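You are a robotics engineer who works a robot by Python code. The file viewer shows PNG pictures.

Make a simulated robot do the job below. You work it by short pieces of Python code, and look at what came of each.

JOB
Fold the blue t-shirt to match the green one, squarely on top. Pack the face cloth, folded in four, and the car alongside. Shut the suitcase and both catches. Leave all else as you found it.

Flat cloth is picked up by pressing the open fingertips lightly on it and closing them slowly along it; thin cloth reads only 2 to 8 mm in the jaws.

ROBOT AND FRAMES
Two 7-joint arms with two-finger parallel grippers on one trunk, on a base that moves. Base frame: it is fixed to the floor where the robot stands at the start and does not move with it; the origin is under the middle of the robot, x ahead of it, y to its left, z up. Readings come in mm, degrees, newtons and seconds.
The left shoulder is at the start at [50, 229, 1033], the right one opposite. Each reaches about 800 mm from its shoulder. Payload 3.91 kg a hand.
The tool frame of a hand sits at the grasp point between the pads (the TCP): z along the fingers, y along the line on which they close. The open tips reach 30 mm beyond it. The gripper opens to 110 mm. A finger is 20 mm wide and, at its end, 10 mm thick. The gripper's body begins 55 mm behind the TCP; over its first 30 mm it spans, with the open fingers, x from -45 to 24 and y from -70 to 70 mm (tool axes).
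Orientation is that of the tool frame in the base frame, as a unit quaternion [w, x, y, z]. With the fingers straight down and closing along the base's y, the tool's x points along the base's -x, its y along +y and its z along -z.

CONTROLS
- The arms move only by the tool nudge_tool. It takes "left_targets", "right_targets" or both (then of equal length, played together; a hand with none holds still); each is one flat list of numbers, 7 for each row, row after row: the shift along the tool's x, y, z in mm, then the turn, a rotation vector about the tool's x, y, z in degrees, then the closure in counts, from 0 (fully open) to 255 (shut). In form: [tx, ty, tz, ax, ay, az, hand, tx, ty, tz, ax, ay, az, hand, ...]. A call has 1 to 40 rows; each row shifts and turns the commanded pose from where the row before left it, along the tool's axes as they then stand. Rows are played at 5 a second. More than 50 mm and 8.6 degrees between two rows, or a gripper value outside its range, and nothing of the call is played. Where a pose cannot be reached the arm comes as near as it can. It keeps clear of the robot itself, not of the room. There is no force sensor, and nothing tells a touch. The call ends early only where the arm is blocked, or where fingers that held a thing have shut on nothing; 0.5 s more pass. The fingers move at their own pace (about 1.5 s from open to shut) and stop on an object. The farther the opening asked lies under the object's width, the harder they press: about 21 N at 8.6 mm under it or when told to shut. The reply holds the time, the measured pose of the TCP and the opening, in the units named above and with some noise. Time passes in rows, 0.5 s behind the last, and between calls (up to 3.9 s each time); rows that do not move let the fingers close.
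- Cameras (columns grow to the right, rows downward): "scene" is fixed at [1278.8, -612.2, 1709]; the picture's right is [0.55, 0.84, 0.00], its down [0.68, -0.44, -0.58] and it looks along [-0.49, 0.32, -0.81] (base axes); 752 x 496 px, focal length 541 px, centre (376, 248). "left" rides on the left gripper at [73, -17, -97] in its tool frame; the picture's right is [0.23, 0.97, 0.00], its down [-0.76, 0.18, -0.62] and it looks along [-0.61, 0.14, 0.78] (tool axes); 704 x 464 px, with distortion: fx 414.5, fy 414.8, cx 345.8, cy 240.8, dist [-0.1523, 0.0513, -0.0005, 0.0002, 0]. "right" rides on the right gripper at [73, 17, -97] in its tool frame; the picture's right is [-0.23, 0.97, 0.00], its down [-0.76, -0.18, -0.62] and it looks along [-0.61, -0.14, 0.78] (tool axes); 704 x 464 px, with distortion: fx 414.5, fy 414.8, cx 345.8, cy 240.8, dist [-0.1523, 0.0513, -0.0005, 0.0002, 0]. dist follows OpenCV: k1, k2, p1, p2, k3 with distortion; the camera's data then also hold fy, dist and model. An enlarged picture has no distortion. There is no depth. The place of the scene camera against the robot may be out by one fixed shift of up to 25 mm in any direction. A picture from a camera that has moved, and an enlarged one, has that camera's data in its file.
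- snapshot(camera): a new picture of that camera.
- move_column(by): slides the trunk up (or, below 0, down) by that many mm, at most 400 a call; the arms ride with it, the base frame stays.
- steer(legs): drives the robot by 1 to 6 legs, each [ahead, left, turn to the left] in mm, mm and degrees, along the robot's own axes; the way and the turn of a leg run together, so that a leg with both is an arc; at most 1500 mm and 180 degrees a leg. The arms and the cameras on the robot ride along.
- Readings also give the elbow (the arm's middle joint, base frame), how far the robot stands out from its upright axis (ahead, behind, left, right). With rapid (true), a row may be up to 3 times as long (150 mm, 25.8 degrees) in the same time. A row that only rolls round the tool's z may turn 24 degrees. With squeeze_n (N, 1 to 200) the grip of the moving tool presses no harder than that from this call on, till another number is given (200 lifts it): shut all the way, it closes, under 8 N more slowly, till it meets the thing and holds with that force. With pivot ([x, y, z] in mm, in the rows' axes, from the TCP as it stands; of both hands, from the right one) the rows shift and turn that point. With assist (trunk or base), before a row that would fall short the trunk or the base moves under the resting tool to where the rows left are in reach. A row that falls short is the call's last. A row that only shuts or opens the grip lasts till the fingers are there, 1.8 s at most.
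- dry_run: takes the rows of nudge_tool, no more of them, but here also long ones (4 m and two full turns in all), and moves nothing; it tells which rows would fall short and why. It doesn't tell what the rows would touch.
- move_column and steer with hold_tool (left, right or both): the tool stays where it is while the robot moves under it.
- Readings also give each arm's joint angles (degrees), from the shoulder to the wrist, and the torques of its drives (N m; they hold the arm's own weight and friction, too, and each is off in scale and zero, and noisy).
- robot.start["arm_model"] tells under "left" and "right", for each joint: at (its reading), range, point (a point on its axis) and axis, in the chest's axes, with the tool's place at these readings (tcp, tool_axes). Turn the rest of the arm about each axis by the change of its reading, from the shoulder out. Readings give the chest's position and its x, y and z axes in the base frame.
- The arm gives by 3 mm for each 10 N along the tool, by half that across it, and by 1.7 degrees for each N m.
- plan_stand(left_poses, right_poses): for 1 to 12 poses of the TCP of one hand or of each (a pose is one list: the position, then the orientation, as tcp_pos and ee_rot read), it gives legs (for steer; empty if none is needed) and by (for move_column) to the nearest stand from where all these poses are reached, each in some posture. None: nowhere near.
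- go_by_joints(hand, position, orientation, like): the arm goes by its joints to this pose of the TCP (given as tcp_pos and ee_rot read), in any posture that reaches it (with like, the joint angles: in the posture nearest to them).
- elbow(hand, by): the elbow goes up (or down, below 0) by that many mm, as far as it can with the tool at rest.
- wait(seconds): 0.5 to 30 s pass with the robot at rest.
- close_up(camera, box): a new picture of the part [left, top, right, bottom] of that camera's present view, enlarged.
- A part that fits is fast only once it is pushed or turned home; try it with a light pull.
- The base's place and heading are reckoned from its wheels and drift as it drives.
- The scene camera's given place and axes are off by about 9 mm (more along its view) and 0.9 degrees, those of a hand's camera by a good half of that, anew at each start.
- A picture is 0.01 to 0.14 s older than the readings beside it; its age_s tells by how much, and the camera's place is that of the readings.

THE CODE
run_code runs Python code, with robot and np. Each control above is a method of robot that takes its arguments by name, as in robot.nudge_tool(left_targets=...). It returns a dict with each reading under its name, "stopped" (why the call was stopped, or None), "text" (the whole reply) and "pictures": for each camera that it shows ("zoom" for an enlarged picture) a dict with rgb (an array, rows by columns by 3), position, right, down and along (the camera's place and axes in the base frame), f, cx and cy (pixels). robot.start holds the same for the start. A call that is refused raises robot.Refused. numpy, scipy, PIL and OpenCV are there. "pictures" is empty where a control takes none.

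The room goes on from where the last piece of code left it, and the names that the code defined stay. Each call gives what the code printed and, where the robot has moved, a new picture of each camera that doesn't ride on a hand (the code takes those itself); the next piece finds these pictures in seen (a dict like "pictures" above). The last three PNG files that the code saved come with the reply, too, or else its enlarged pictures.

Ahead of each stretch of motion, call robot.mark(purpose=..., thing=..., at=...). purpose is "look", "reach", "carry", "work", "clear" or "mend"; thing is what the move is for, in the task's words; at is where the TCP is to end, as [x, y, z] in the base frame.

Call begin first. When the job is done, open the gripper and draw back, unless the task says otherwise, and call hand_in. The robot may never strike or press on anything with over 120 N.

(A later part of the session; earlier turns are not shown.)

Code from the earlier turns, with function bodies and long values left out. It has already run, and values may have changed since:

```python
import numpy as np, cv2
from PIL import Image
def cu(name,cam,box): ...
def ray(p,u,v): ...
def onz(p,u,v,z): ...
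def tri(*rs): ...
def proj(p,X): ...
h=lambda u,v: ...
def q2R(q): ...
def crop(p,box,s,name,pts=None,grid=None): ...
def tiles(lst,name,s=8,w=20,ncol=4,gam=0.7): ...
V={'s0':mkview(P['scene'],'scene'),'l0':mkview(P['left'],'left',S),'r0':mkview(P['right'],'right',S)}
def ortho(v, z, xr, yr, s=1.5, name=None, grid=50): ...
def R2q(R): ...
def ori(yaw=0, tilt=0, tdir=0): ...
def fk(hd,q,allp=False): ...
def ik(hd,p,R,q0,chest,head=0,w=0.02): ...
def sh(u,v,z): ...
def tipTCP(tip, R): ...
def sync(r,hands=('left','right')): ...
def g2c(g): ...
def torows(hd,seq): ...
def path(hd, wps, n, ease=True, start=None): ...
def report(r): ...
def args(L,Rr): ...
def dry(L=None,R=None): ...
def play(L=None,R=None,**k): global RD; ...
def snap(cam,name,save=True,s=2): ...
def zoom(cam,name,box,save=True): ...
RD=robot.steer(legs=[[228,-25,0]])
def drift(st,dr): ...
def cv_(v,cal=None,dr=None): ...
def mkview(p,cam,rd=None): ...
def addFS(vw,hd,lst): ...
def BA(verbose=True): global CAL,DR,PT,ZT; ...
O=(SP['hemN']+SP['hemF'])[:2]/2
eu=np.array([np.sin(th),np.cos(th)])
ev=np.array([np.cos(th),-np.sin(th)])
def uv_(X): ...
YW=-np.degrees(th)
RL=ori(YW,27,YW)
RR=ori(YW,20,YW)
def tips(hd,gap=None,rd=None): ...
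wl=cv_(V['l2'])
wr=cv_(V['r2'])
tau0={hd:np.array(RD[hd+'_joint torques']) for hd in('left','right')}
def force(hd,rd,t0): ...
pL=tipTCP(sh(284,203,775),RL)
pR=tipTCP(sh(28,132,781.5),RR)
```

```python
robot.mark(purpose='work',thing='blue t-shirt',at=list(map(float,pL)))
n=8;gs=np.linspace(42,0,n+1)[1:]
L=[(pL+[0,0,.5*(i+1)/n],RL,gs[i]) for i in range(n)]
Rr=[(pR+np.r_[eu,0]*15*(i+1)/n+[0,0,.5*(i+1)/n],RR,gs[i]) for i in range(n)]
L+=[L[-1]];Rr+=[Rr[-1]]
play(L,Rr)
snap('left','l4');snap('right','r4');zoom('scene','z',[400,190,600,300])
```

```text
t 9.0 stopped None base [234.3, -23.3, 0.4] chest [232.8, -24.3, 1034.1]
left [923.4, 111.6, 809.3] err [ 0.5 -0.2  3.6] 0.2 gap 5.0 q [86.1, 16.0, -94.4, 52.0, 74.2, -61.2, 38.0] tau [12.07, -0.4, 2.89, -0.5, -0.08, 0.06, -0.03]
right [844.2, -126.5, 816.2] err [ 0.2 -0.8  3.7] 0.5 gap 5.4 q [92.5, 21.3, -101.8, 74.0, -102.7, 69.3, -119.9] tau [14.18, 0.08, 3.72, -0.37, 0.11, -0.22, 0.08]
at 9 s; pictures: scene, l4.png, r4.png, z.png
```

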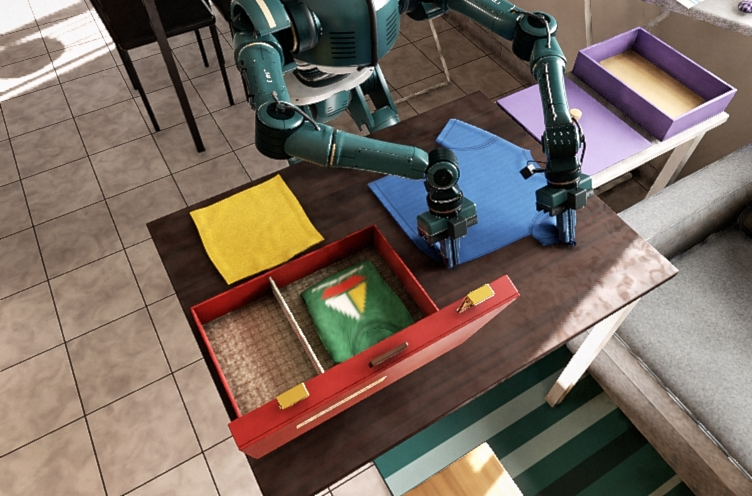

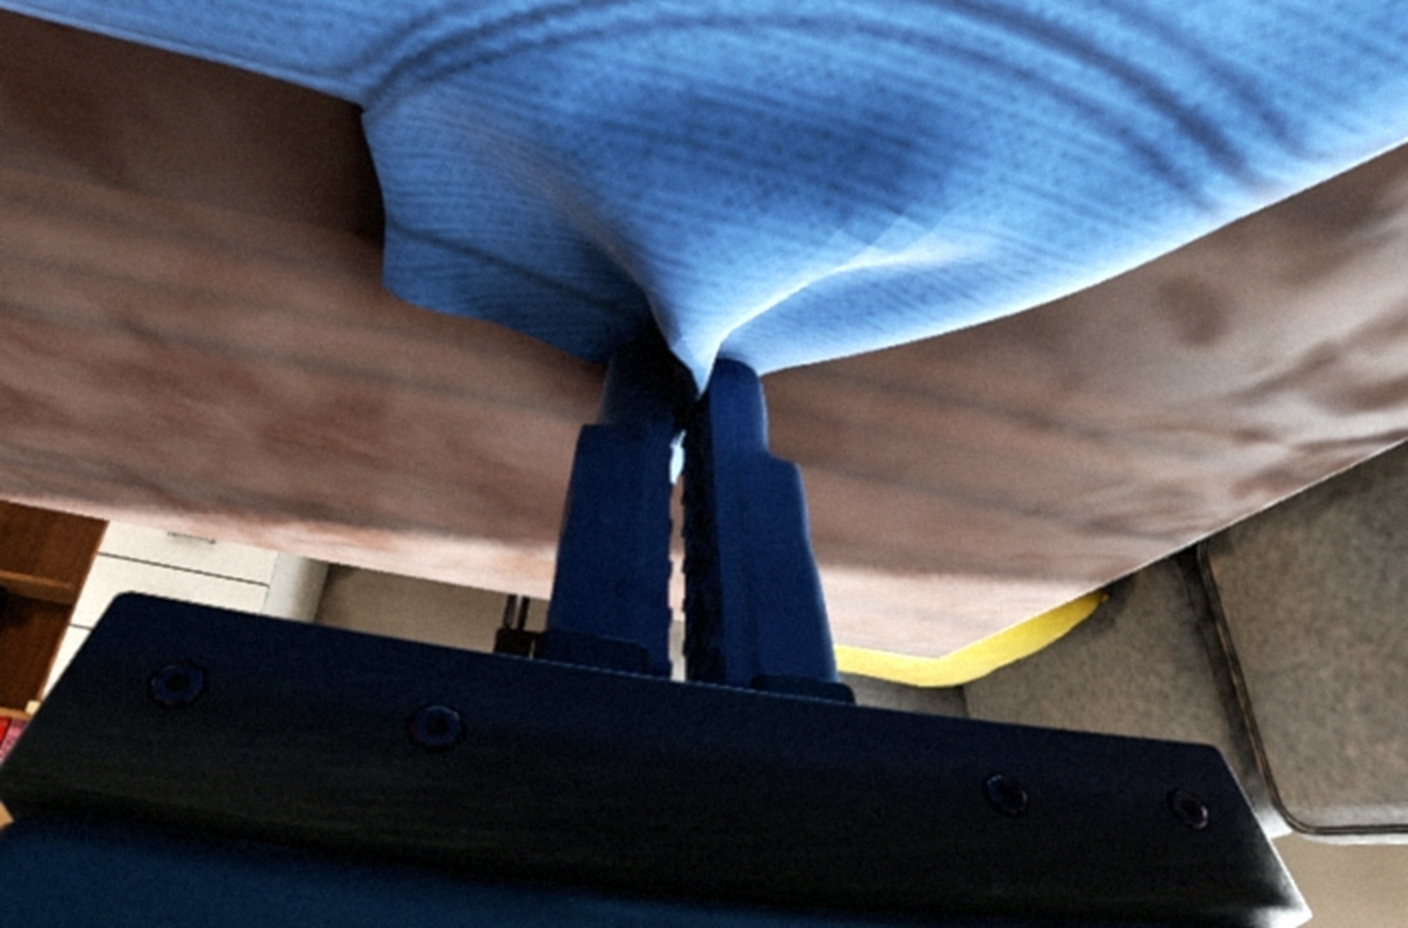

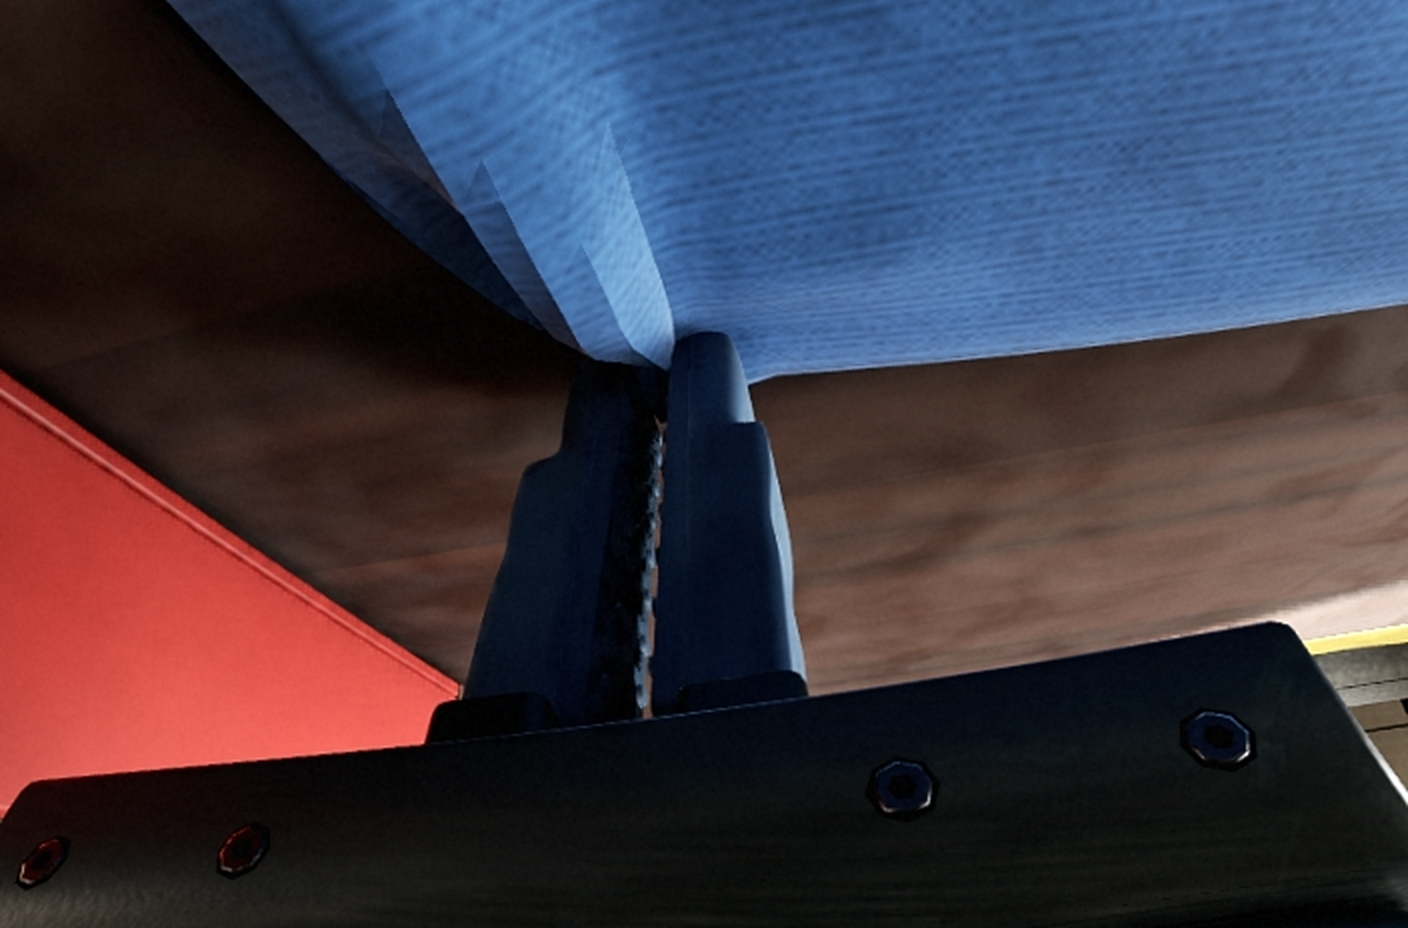

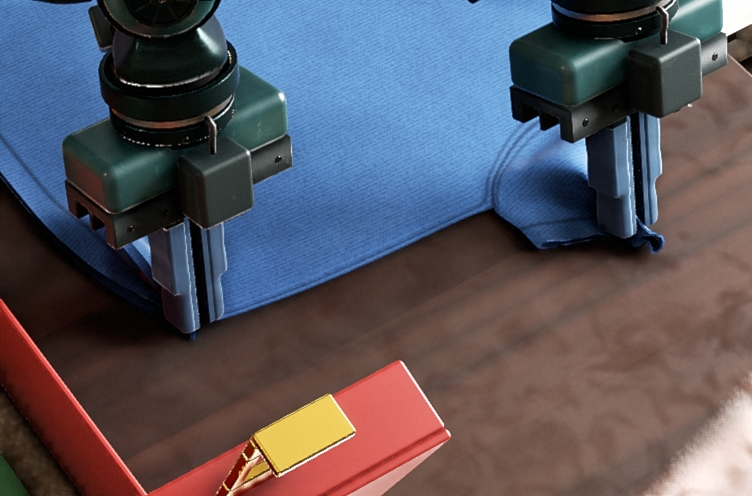

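```python
def smap(name='m',z=785,ur=(-40,440),vr=(-270,270),s=2,box=(340,95,610,300),src=None):
    # shirt-frame map: up=+v, left=+u
    w=cv_(zoom('scene',name+'_z',box,save=False) if src is None else V[src])
    vs=np.arange(vr[1],vr[0],-1/s);us=np.arange(ur[1],ur[0],-1/s)
    Vv,U=np.meshgrid(vs,us,indexing='ij')
    XY=O+U.reshape(-1,1)*eu+Vv.reshape(-1,1)*ev
    uv=proj(w,np.c_[XY,np.full(len(XY),z)]).reshape(*U.shape,2).astype(np.float32)
    a=cv2.remap(np.ascontiguousarray(w['rgb']),uv[...,0],uv[...,1],cv2.INTER_CUBIC);b=a.copy()
    for v in range(-300,301,50):
        r=int((vr[1]-v)*s);cv2.line(b,(0,r),(a.shape[1],r),(255,255,255),1)
        for im in(a,b):cv2.putText(im,str(v),(2,r-2),0,.45,(255,255,255),1)
    for u in range(-200,501,50):
        c=int((ur[1]-u)*s);cv2.line(b,(c,0),(c,a.shape[0]),(255,255,255),1)
        for im in(a,b):cv2.putText(im,str(u),(c+2,12),0,.45,(255,255,255),1)
    a=cv2.addWeighted(a,.72,b,.28,0);Image.fromarray(a).save(name+'.png')
smap()
```

```text
at 9 s; pictures: m.png
```

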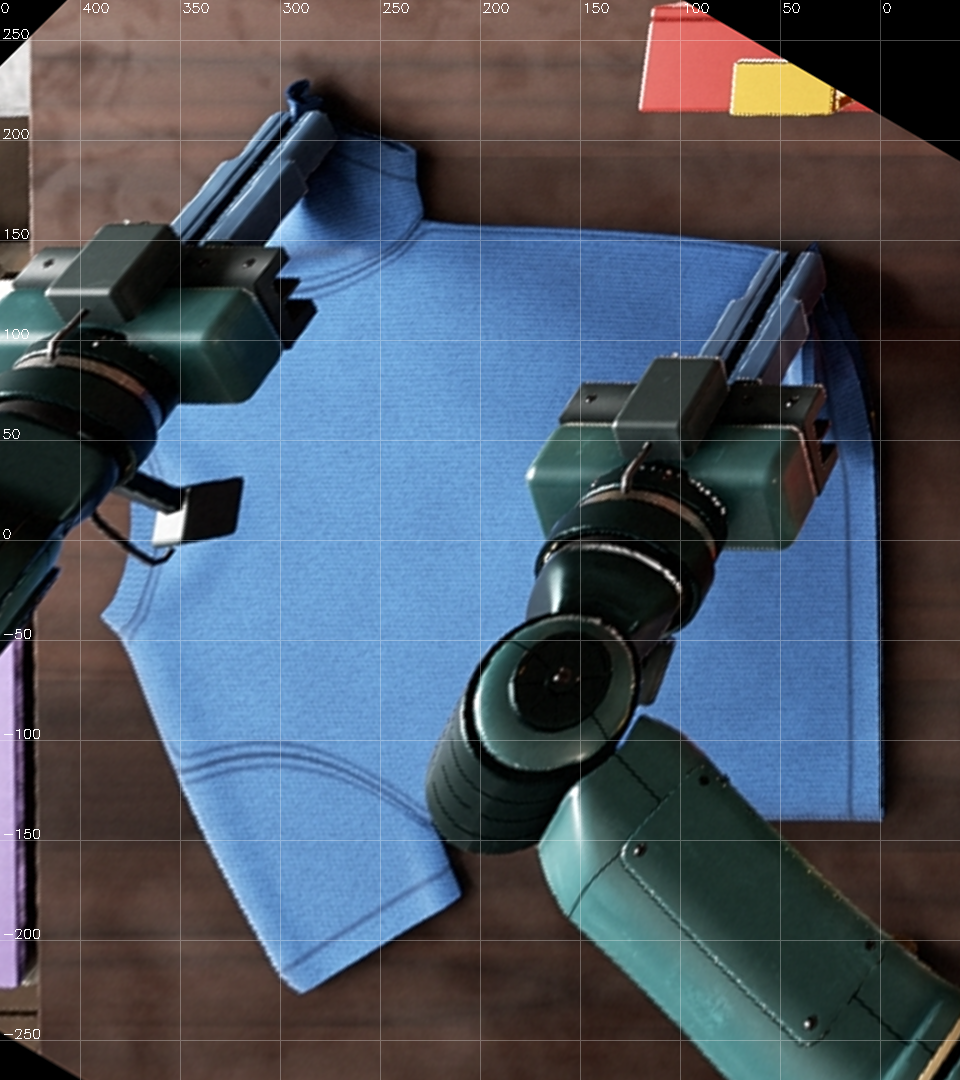

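```python
def arc(u0,u1,v0,v1,z0,z1,H,t0,t1,phis,g=0,yaw=None):
    out=[];yaw=YW if yaw is None else yaw
    for f in phis:
        a=np.radians(f);s=(1-np.cos(a))/2
        R=ori(yaw,t0+(t1-t0)*f/180,YW)
        tip=sh(u0+(u1-u0)*s,v0+(v1-v0)*s,z0+(z1-z0)*s+H*np.sin(a))
        out.append((tip-R@np.array([9.5,0,29.]),R,g))
    return out
AL=(284,284,203,-22,779,794,112,27,45);AR=(43,42,132,42,785,798,50,20,45)
ph=[6,15,27,39,51,63,75,87,98,106]
L=arc(*AL,ph);Rr=arc(*AR,ph)
dry(L,Rr)
robot.mark(purpose='work',thing='blue t-shirt',at=list(map(float,arc(*AL,[180])[0][0])))
play(L,Rr)
snap('left','l5',s=1);snap('right','r5',s=1);zoom('scene','z',[350,100,610,300])
```

```text
left_targets 10 max step 24.6 1.2
right_targets 10 max step 11.2 1.7
every row is in reach
t 11.9 stopped None base [234.3, -23.3, 0.4] chest [233.6, -24.3, 1033.2]
left [774.4, 119.0, 925.3] err [ 0.3 -0.   0.3] 0.2 gap 4.7 q [100.6, 40.6, -95.0, 108.8, 63.5, -74.1, 69.7] tau [10.64, -1.03, 4.95, -1.94, -0.5, 0.18, -0.05]
right [778.9, -122.9, 871.0] err [0.  0.2 0.4] 0.2 gap 3.2 q [100.9, 30.6, -104.5, 103.6, -117.7, 72.2, -96.9] tau [15.11, 0.48, 5.13, -1.46, -0.71, -0.07, 0.0]
at 12 s; pictures: scene, l5.png, r5.png, z.png
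```

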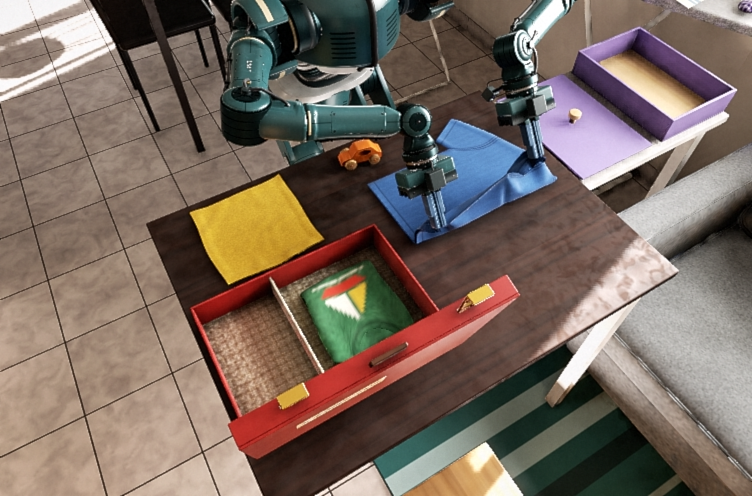

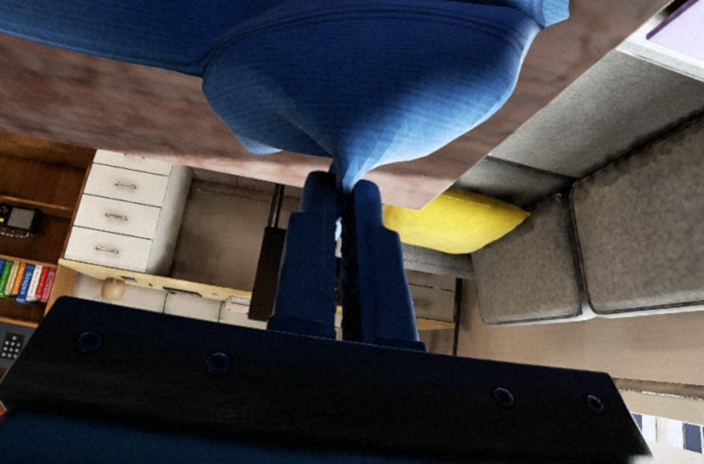

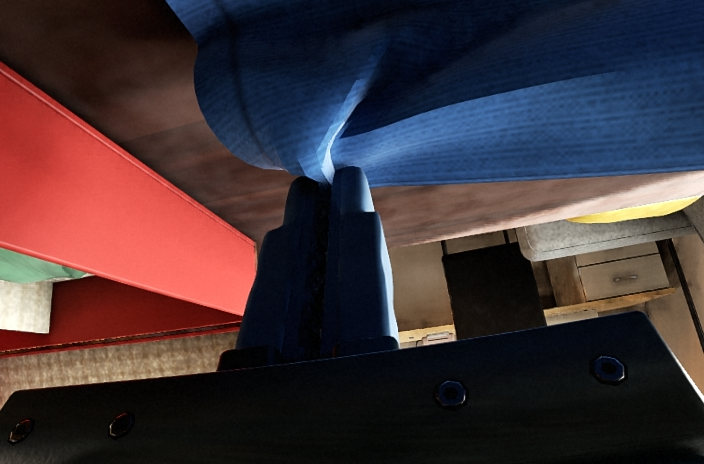

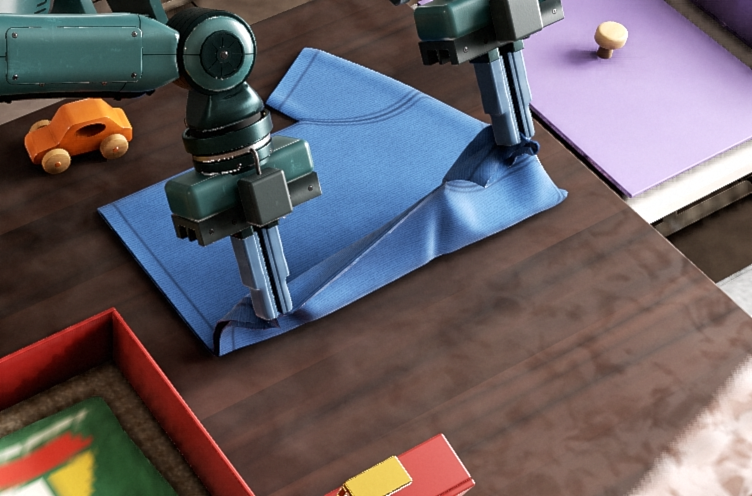

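```python
ph=[115,126,138,150,161,170]
AL=(284,284,203,-22,779,794,112,27,45);AR=(43,42,132,40,785,798,50,20,45)
L=arc(*AL,ph);Rr=arc(*AR,ph)
play(L,Rr)
snap('left','l5',s=1,save=False);snap('right','r5',s=1);zoom('scene','z',[350,100,610,300]);smap(z=788)
```

```text
t 13.5 stopped None base [234.3, -23.3, 0.4] chest [233.5, -24.1, 1034.7]
left [691.5, 123.4, 840.8] err [0.3 0.4 0. ] 0.1 gap 4.7 q [90.6, 47.2, -103.2, 130.2, 37.3, -76.0, 90.1] tau [9.26, 0.08, 4.34, 0.39, -0.49, -0.01, -0.08]
right [739.5, -121.5, 833.7] err [-1.1  0.1 -0.4] 0.3 gap 3.2 q [96.7, 31.8, -109.8, 116.1, -137.4, 75.6, -80.5] tau [13.99, 0.91, 4.66, -0.28, -0.76, 0.01, -0.06]
at 14 s; pictures: scene, r5.png, z.png, m.png
```

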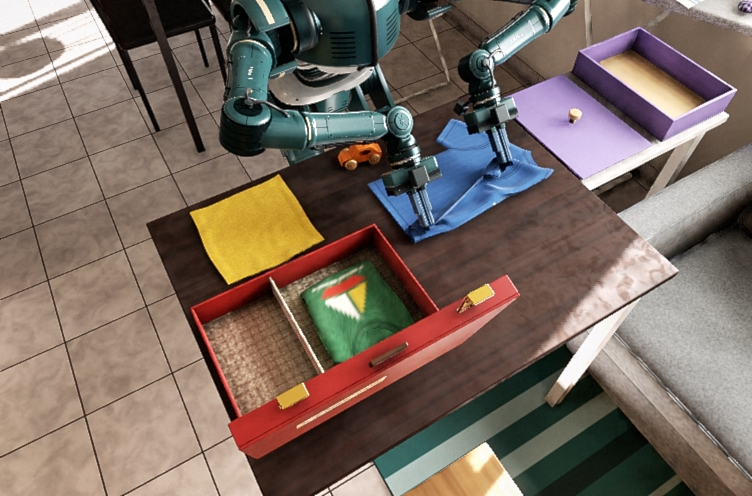

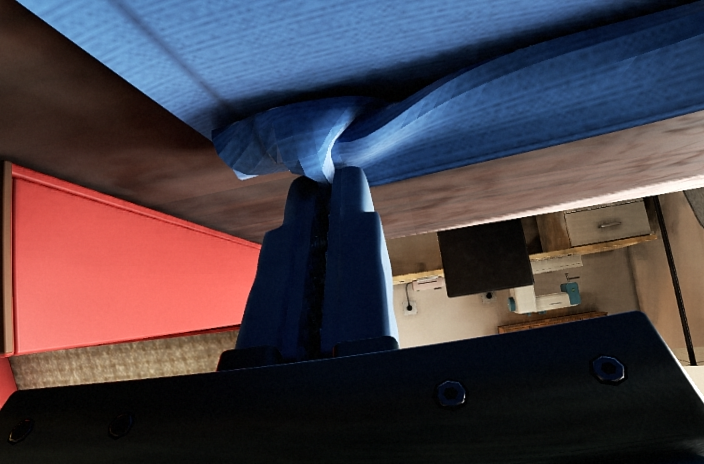

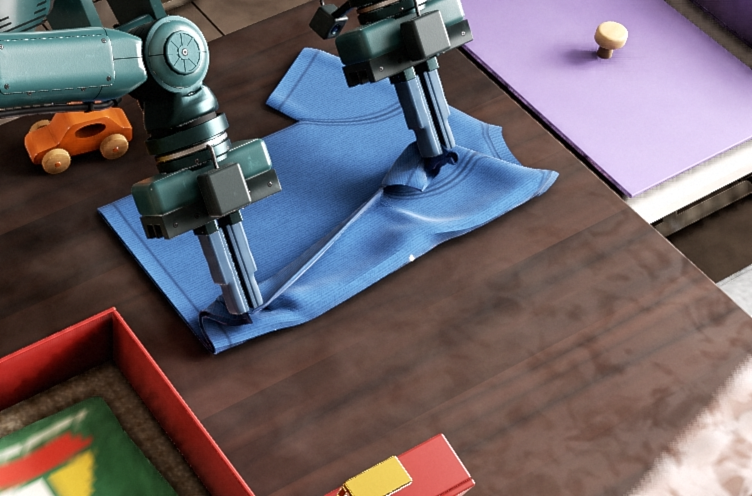

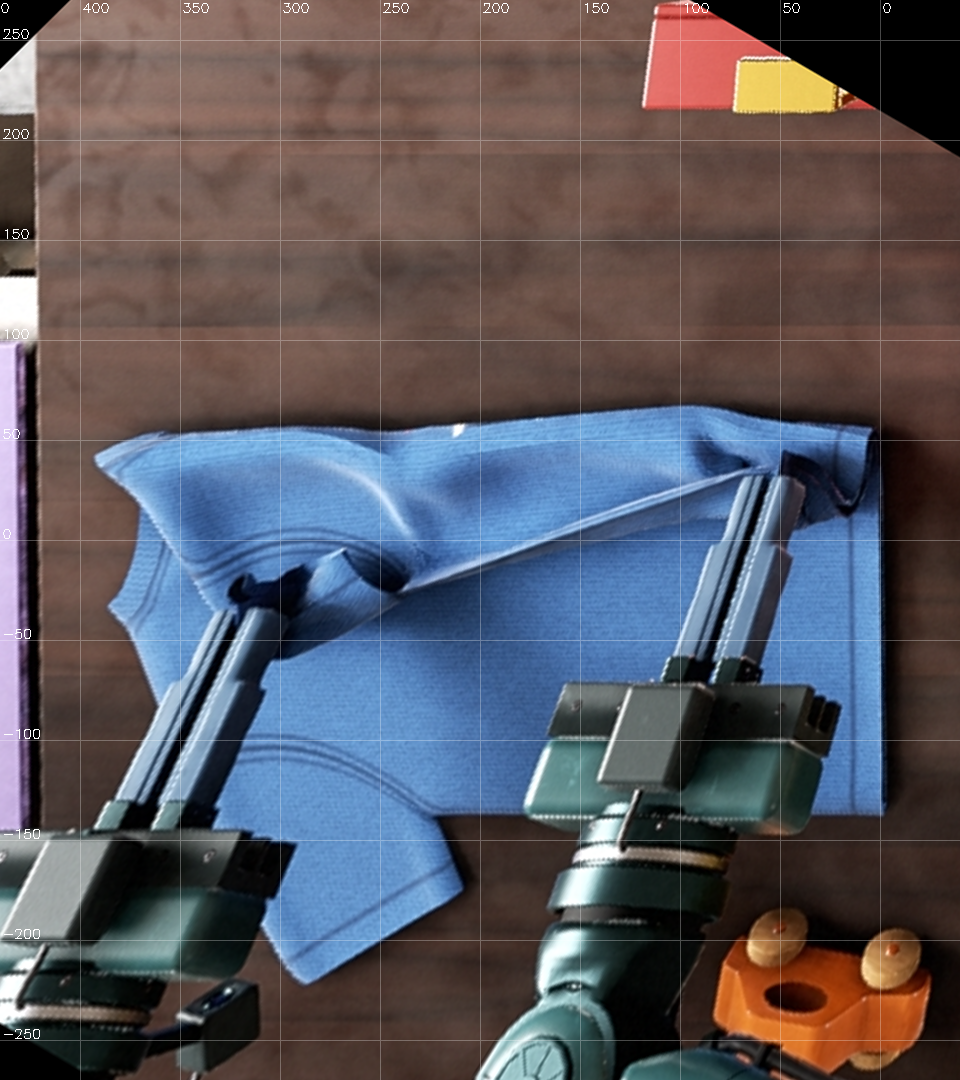

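```python
def tp(u,v,z,tilt,g=0,yaw=None):
    R=ori(YW if yaw is None else yaw,tilt,YW)
    return (sh(u,v,z)-R@np.array([9.5,0,29.]),R,g)
L=path('left',[tp(284,10,862,45)+(.3,),tp(284,62,884,45)+(.62,),tp(284,104,880,45)+(1,)],8)
Rr=path('right',[tp(42,55,820,45)+(.3,),tp(42,76,828,45)+(.62,),tp(42,96,826,45)+(1,)],8)
robot.mark(purpose='mend',thing='blue t-shirt',at=list(map(float,tp(284,30,805,45)[0])))
play(L,Rr)
snap('right','r5',s=1);zoom('scene','z',[350,100,610,300]);smap(z=785)
```

```text
t 15.9 stopped None base [234.3, -23.3, 0.4] chest [233.5, -24.4, 1032.4]
left [815.1, 116.4, 908.3] err [ 0.2 -0.6  1.1] 0.1 gap 4.7 q [96.9, 38.6, -96.8, 103.9, 52.3, -67.5, 71.7] tau [11.17, -0.26, 5.22, -0.75, -0.65, 0.13, 0.03]
right [794.4, -124.2, 853.3] err [-0.8  0.1  0.1] 0.4 gap 3.2 q [98.0, 30.6, -108.0, 105.7, -134.3, 69.8, -88.1] tau [14.93, 0.29, 4.74, -0.44, -0.91, 0.03, 0.05]
at 16 s; pictures: scene, r5.png, z.png, m.png
```

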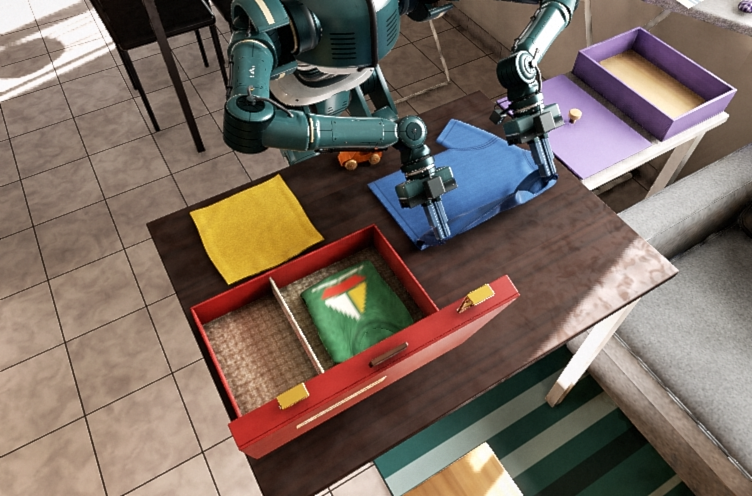

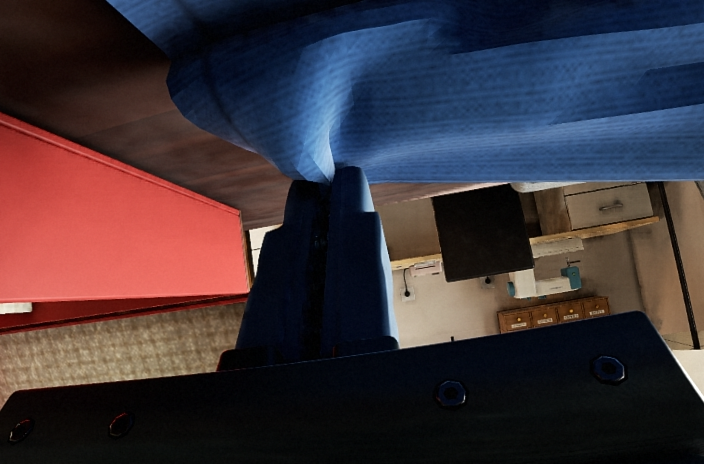

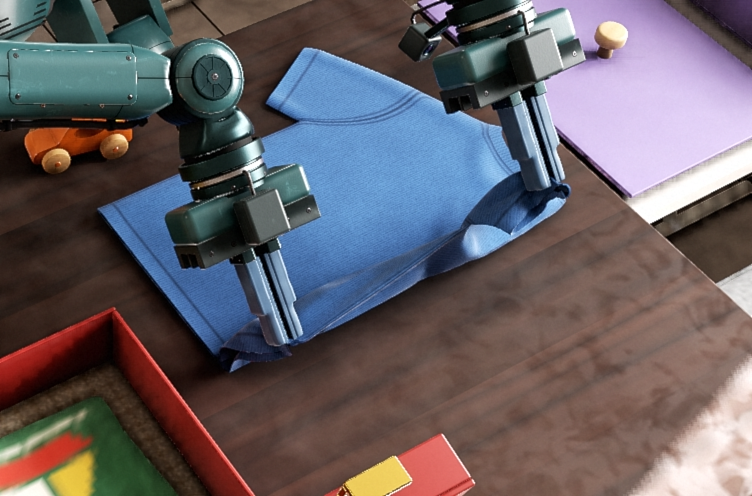

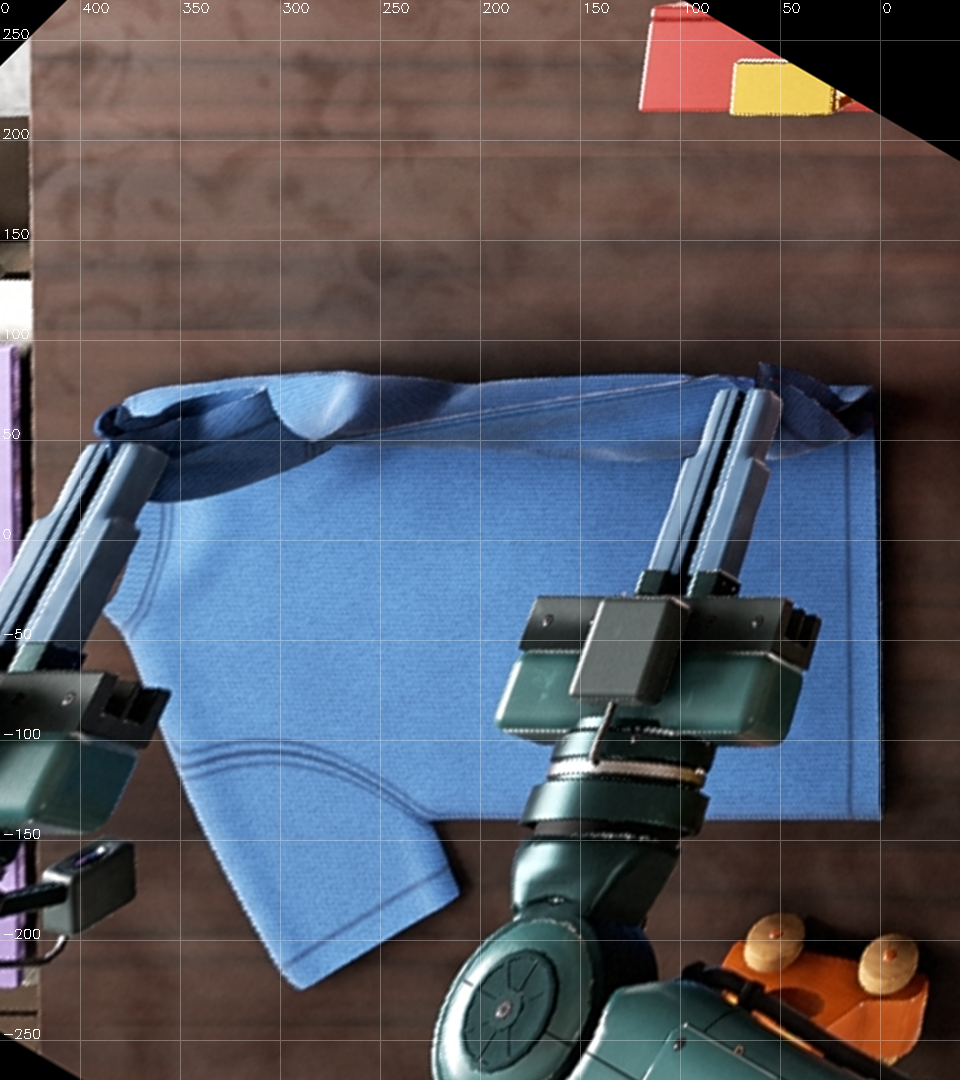

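```python
L=path('left',[tp(284,66,866,45)+(.35,),tp(284,40,838,45)+(.7,),tp(284,26,808,45)+(1,)],7)
Rr=path('right',[tp(41,82,822,45)+(.35,),tp(40,72,815,45)+(.7,),tp(40,64,808,45)+(1,)],7)
robot.mark(purpose='work',thing='blue t-shirt',at=list(map(float,L[-1][0])))
play(L,Rr)
snap('right','r5',s=1);zoom('scene','z',[350,100,610,300]);smap(z=785)
```

```text
t 18.3 stopped None base [234.3, -23.3, 0.4] chest [233.5, -24.4, 1032.7]
left [737.4, 121.2, 836.1] err [0.4 0.4 0.9] 0.2 gap 4.7 q [90.7, 44.3, -103.2, 120.8, 37.8, -70.5, 86.6] tau [9.51, -0.03, 4.63, 0.26, -0.59, 0.06, -0.04]
right [762.0, -124.4, 834.7] err [-1.1  0.3 -0.5] 0.3 gap 3.2 q [96.3, 31.8, -109.4, 112.3, -138.5, 73.0, -82.6] tau [14.59, 0.43, 4.66, -0.87, -0.83, 0.06, -0.01]
at 18 s; pictures: scene, r5.png, z.png, m.png
```

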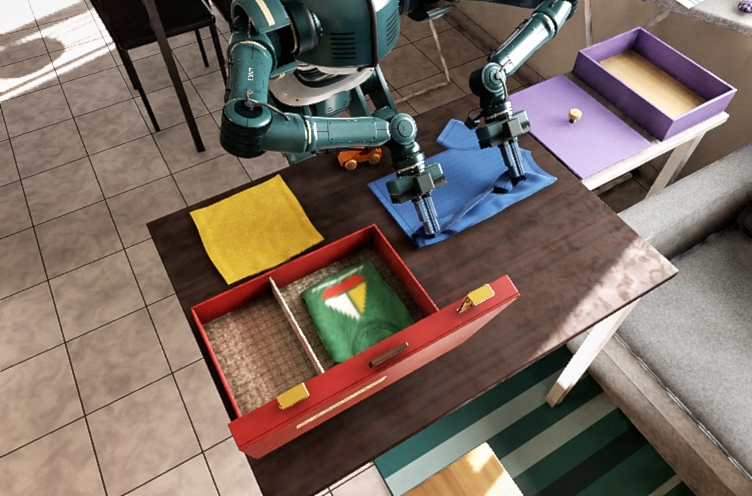

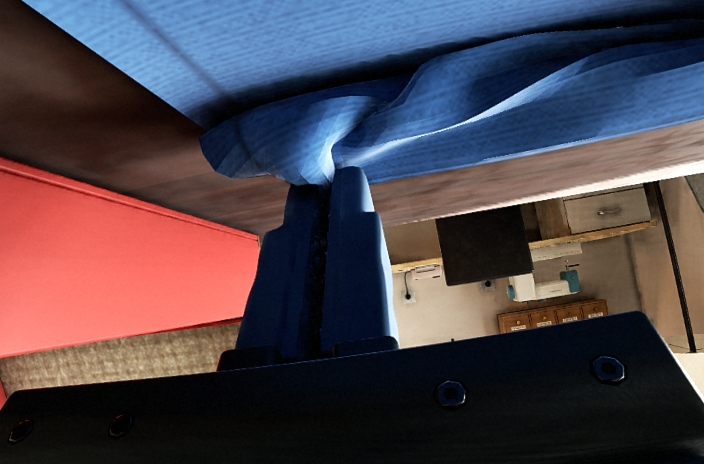

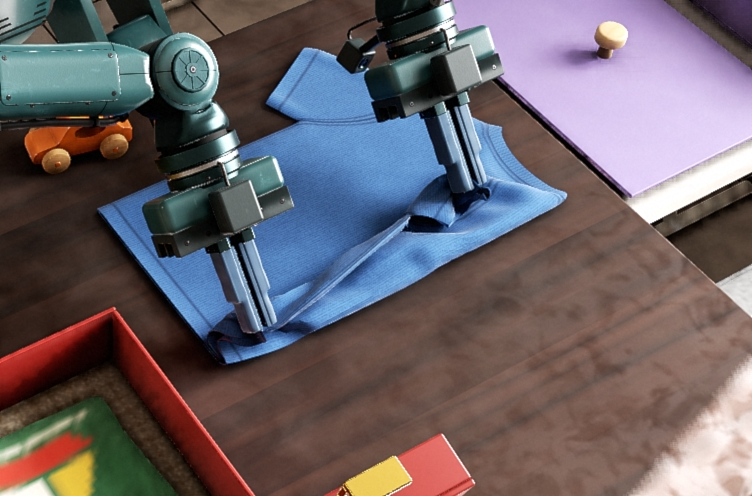

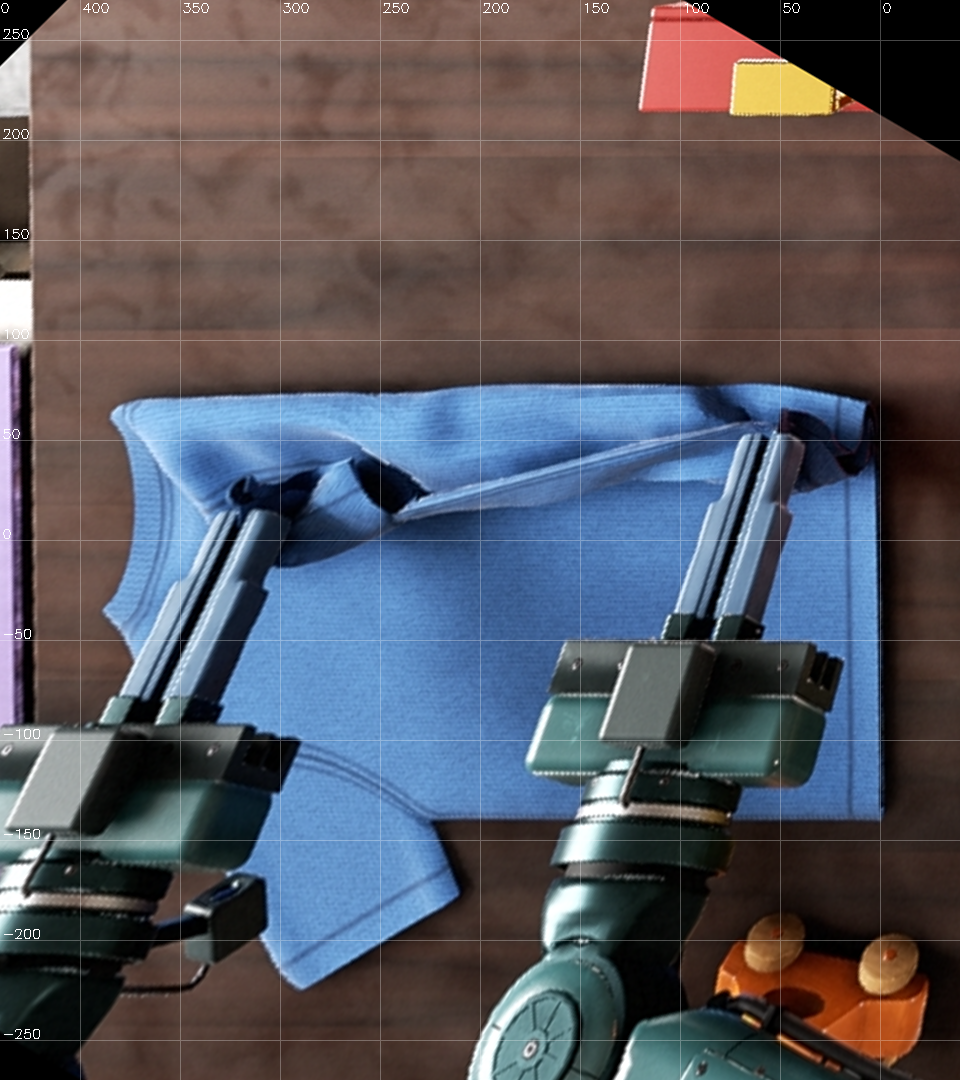

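```python
robot.mark(purpose='clear',thing='blue t-shirt',at=list(map(float,tp(284,-70,860,30)[0])))
L=[tp(284,26,808,45,14)]+path('left',[tp(284,-5,812,45,16)+(.3,),tp(284,-35,825,42,24)+(.6,),tp(284,-75,865,30,30)+(1,)],8,start=tp(284,26,808,45,14))
Rr=[tp(40,64,808,45,14)]+path('right',[tp(39,38,809,45,16)+(.3,),tp(38,12,818,42,24)+(.6,),tp(36,-30,865,30,30)+(1,)],8,start=tp(40,64,808,45,14))
dry(L,Rr)
play(L,Rr)
snap('right','r6',s=1);zoom('scene','z',[350,100,610,300]);smap(z=787)
```

```text
left_targets 9 max step 17.9 4.3
right_targets 9 max step 20.0 4.3
every row is in reach
t 20.9 stopped None base [234.3, -23.3, 0.4] chest [233.6, -24.4, 1034.0]
left [643.5, 124.8, 895.9] err [-0.1 -0.6  1. ] 0.3 gap 28.8 q [100.0, 48.6, -94.5, 133.3, 67.2, -83.3, 83.3] tau [8.68, -1.15, 4.13, -1.36, -0.46, -0.05, 0.0]
right [675.9, -124.8, 894.9] err [-0.6 -0.3  0. ] 0.2 gap 29.5 q [105.6, 35.6, -101.2, 123.3, -110.6, 82.0, -86.6] tau [12.05, -0.46, 4.24, -1.63, -0.76, -0.08, 0.04]
at 21 s; pictures: scene, r6.png, z.png, m.png
```

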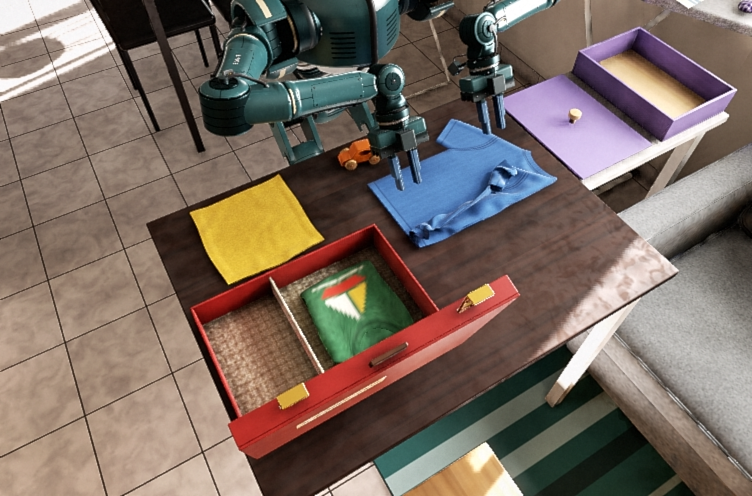

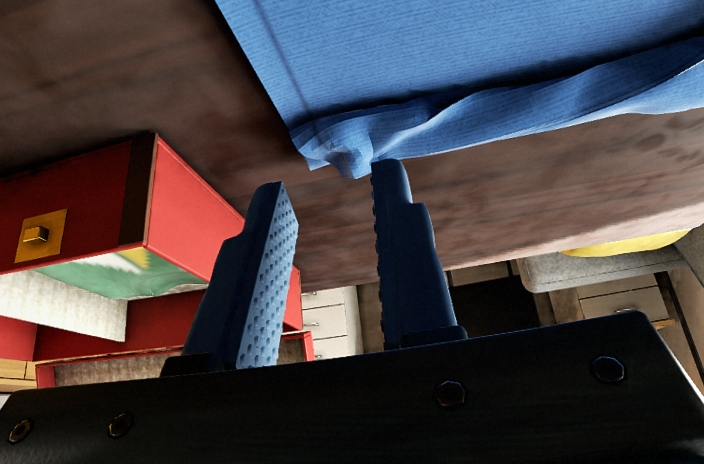

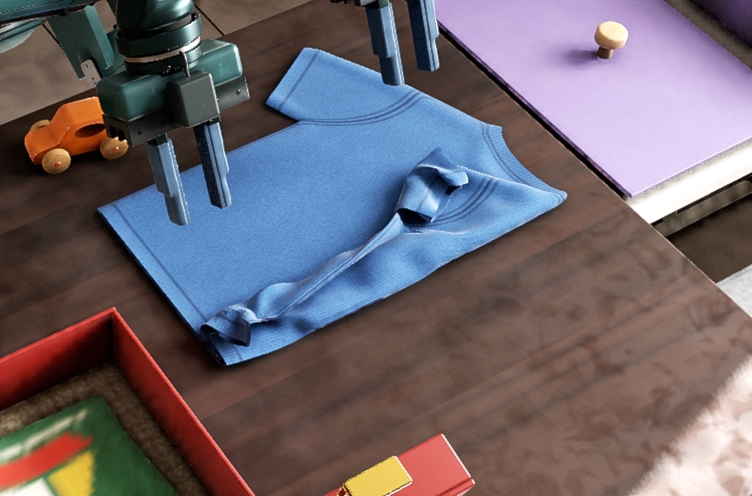

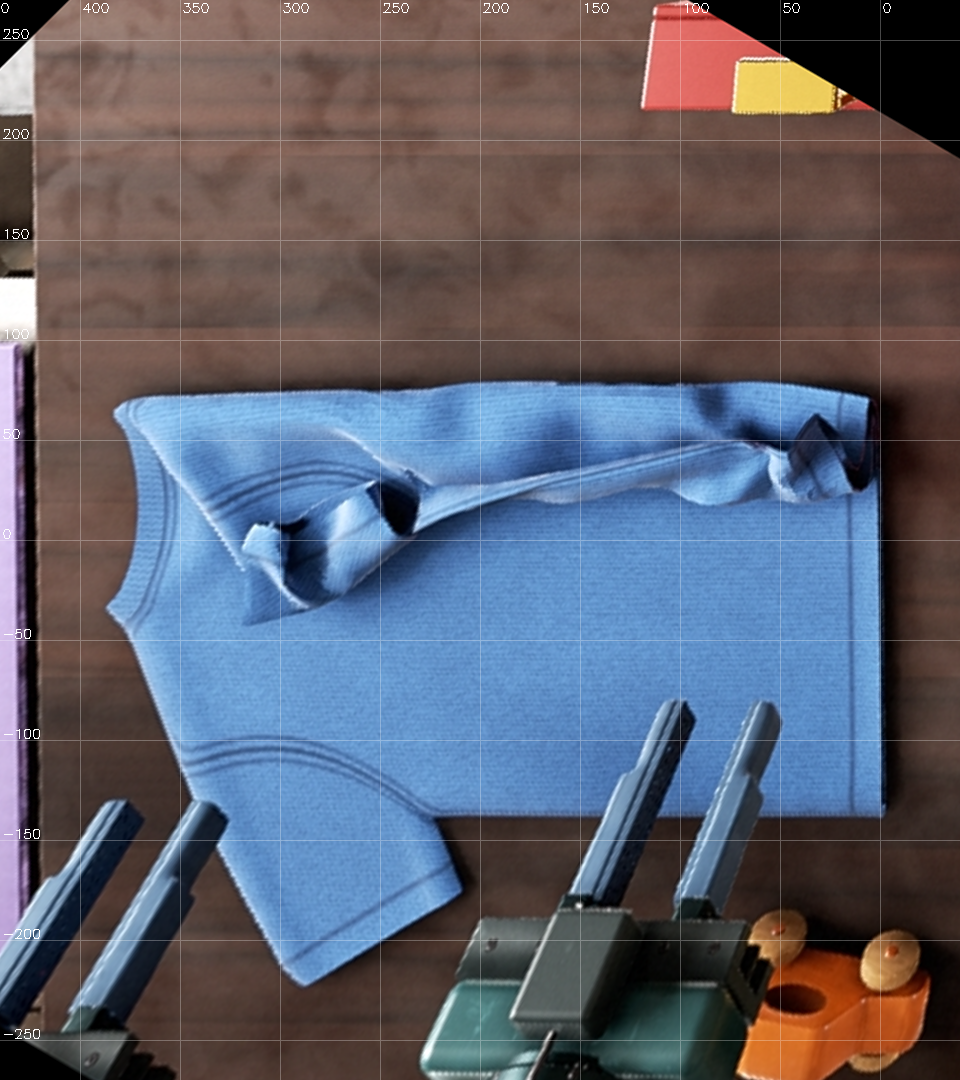

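```python
zoom('scene','zs',[465,150,545,210]);zoom('scene','zh',[395,200,475,255]);snap('left','l6');snap('right','r6',save=False)
```

```text
at 21 s; pictures: zs.png, zh.png, l6.png
```

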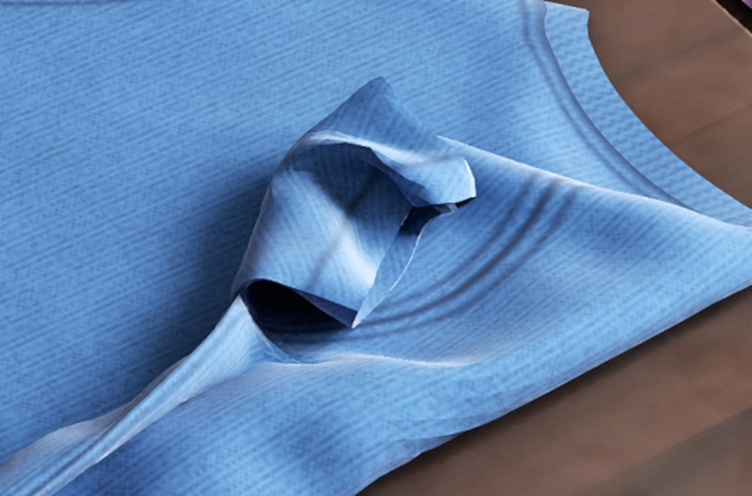

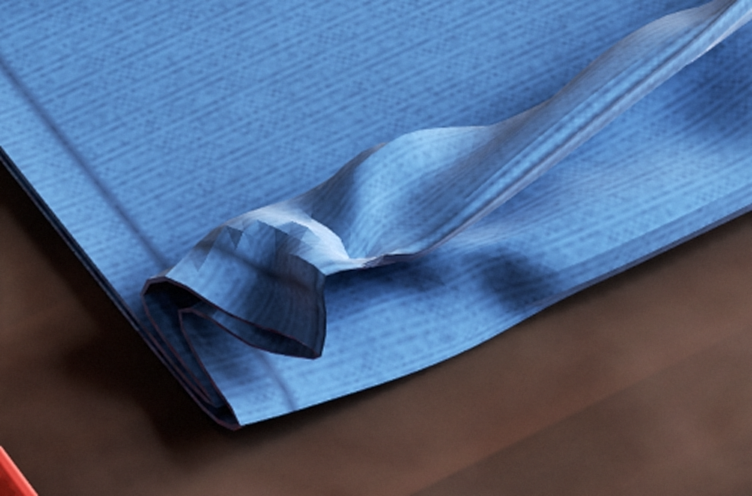

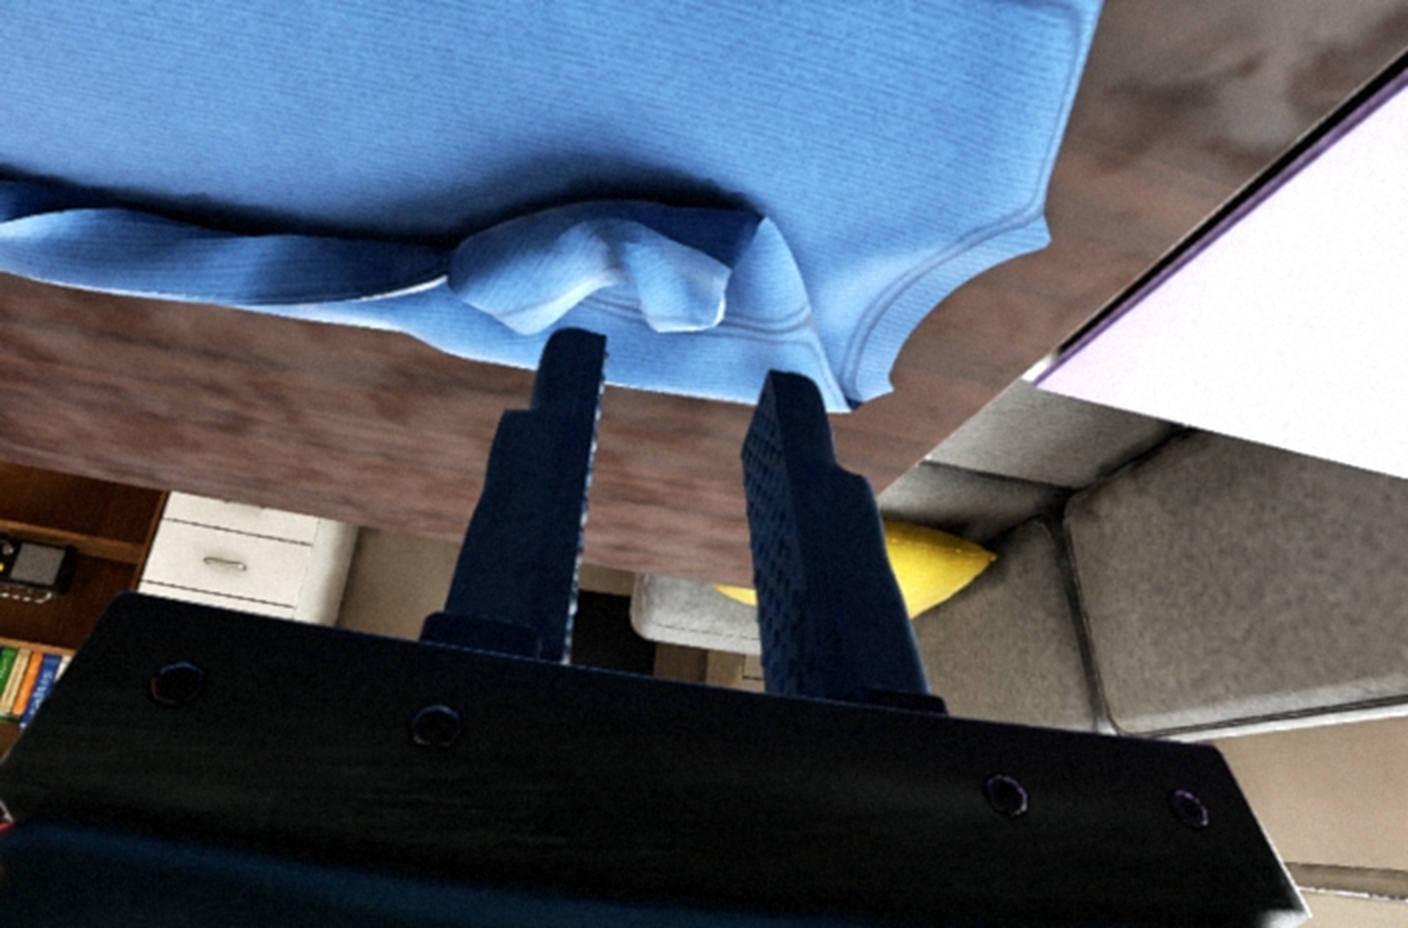

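```python
def T2(a,ua,b,ub):
    X,e=tri(ray(cv_(V[a]),*ua),ray(cv_(V[b]),*ub));return np.r_[uv_(X),X[2]],e
for n,a,b in [('cuff low',(354,326),(530,335)),('cuff tip',(474,197),(720,322)),('top curl',(381,77),(762,215)),('pit',(238,294),(447,278)),('neck',(588,11),(1049,243))]:
    print(n,T2('zs',a,'l6',h(*b)))
zoom('right','r6z',[270,90,430,195])
```

```text
cuff low (array([243.8,  39.6, 802.4]), [1.1, 1.1])
cuff tip (array([303.3,  15.9, 798.4]), [0.0, 0.0])
top curl (array([305.7, -33.6, 798.1]), [3.7, 3.7])
pit (array([220.1,  15.3, 803.9]), [1.4, 1.4])
neck (array([389.1, -35.6, 781.8]), [1.7, 1.7])
at 21 s; pictures: r6z.png
```

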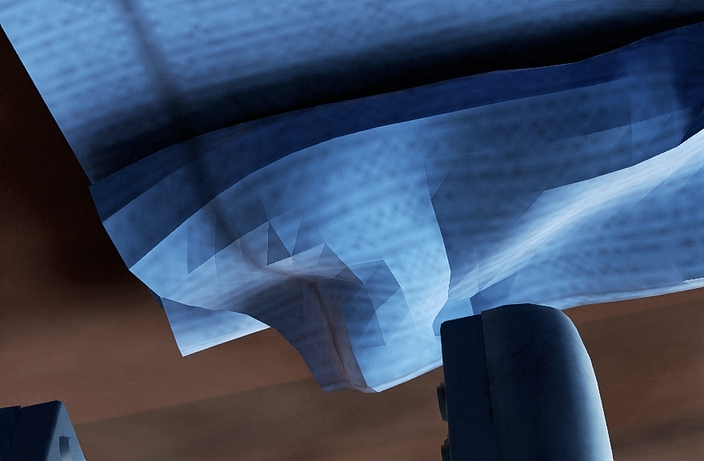

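```python
for n,a,b in [('corner',(321,357),(322,390)),('corner2',(326,277),(372,392)),('curl',(146,283),(130,270)),('nose',(243,424),(183,356)),('nose2',(225,392),(183,356))]:
    print(n,T2('zh',a,'r6z',b))
wl=cv_(V['l6'])
for uv in [(850,410),(440,345),(0,275)]:
    print([np.r_[uv_(onz(wl,*h(*uv),z)),z] for z in (785,790,795,800)])
ws=cv_(V['zs'])
for uv in [(752,262),(360,495)]:
    print([np.r_[uv_(onz(ws,*uv,z)),z] for z in (785,790,795,800)])
```

```text
corner (array([ 25.3,  74.3, 804. ]), [0.3, 0.3])
corner2 (array([ 34.2,  61.4, 813.8]), [0.2, 0.2])
curl (array([  5.2,  36.2, 803.1]), [3.1, 3.1])
nose (array([  4.7,  74.9, 792.9]), [0.5, 0.5])
nose2 (array([  5.2,  67.9, 797.1]), [1.6, 1.6])
[array([370.5,  77.9, 785. ]), array([367.2,  69. , 790. ]), array([363.9,  60.1, 795. ]), array([360.6,  51.2, 800. ])]
[array([206.4,  92. , 785. ]), array([208.3,  82.6, 790. ]), array([210.3,  73.3, 795. ]), array([212.2,  63.9, 800. ])]
[array([ 21.9, 102.4, 785. ]), array([ 29.7,  92.7, 790. ]), array([ 37.5,  83.1, 795. ]), array([ 45.3,  73.4, 800. ])]
[array([364.5,  65.3, 785. ]), array([360.3,  68.2, 790. ]), array([356.2,  71.1, 795. ]), array([352.,  74., 800.])]
[array([219.3,  77.3, 785. ]), array([215.9,  80.1, 790. ]), array([212.6,  83. , 795. ]), array([209.2,  85.8, 800. ])]
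at 21 s; pictures: none, as the robot has not moved
```

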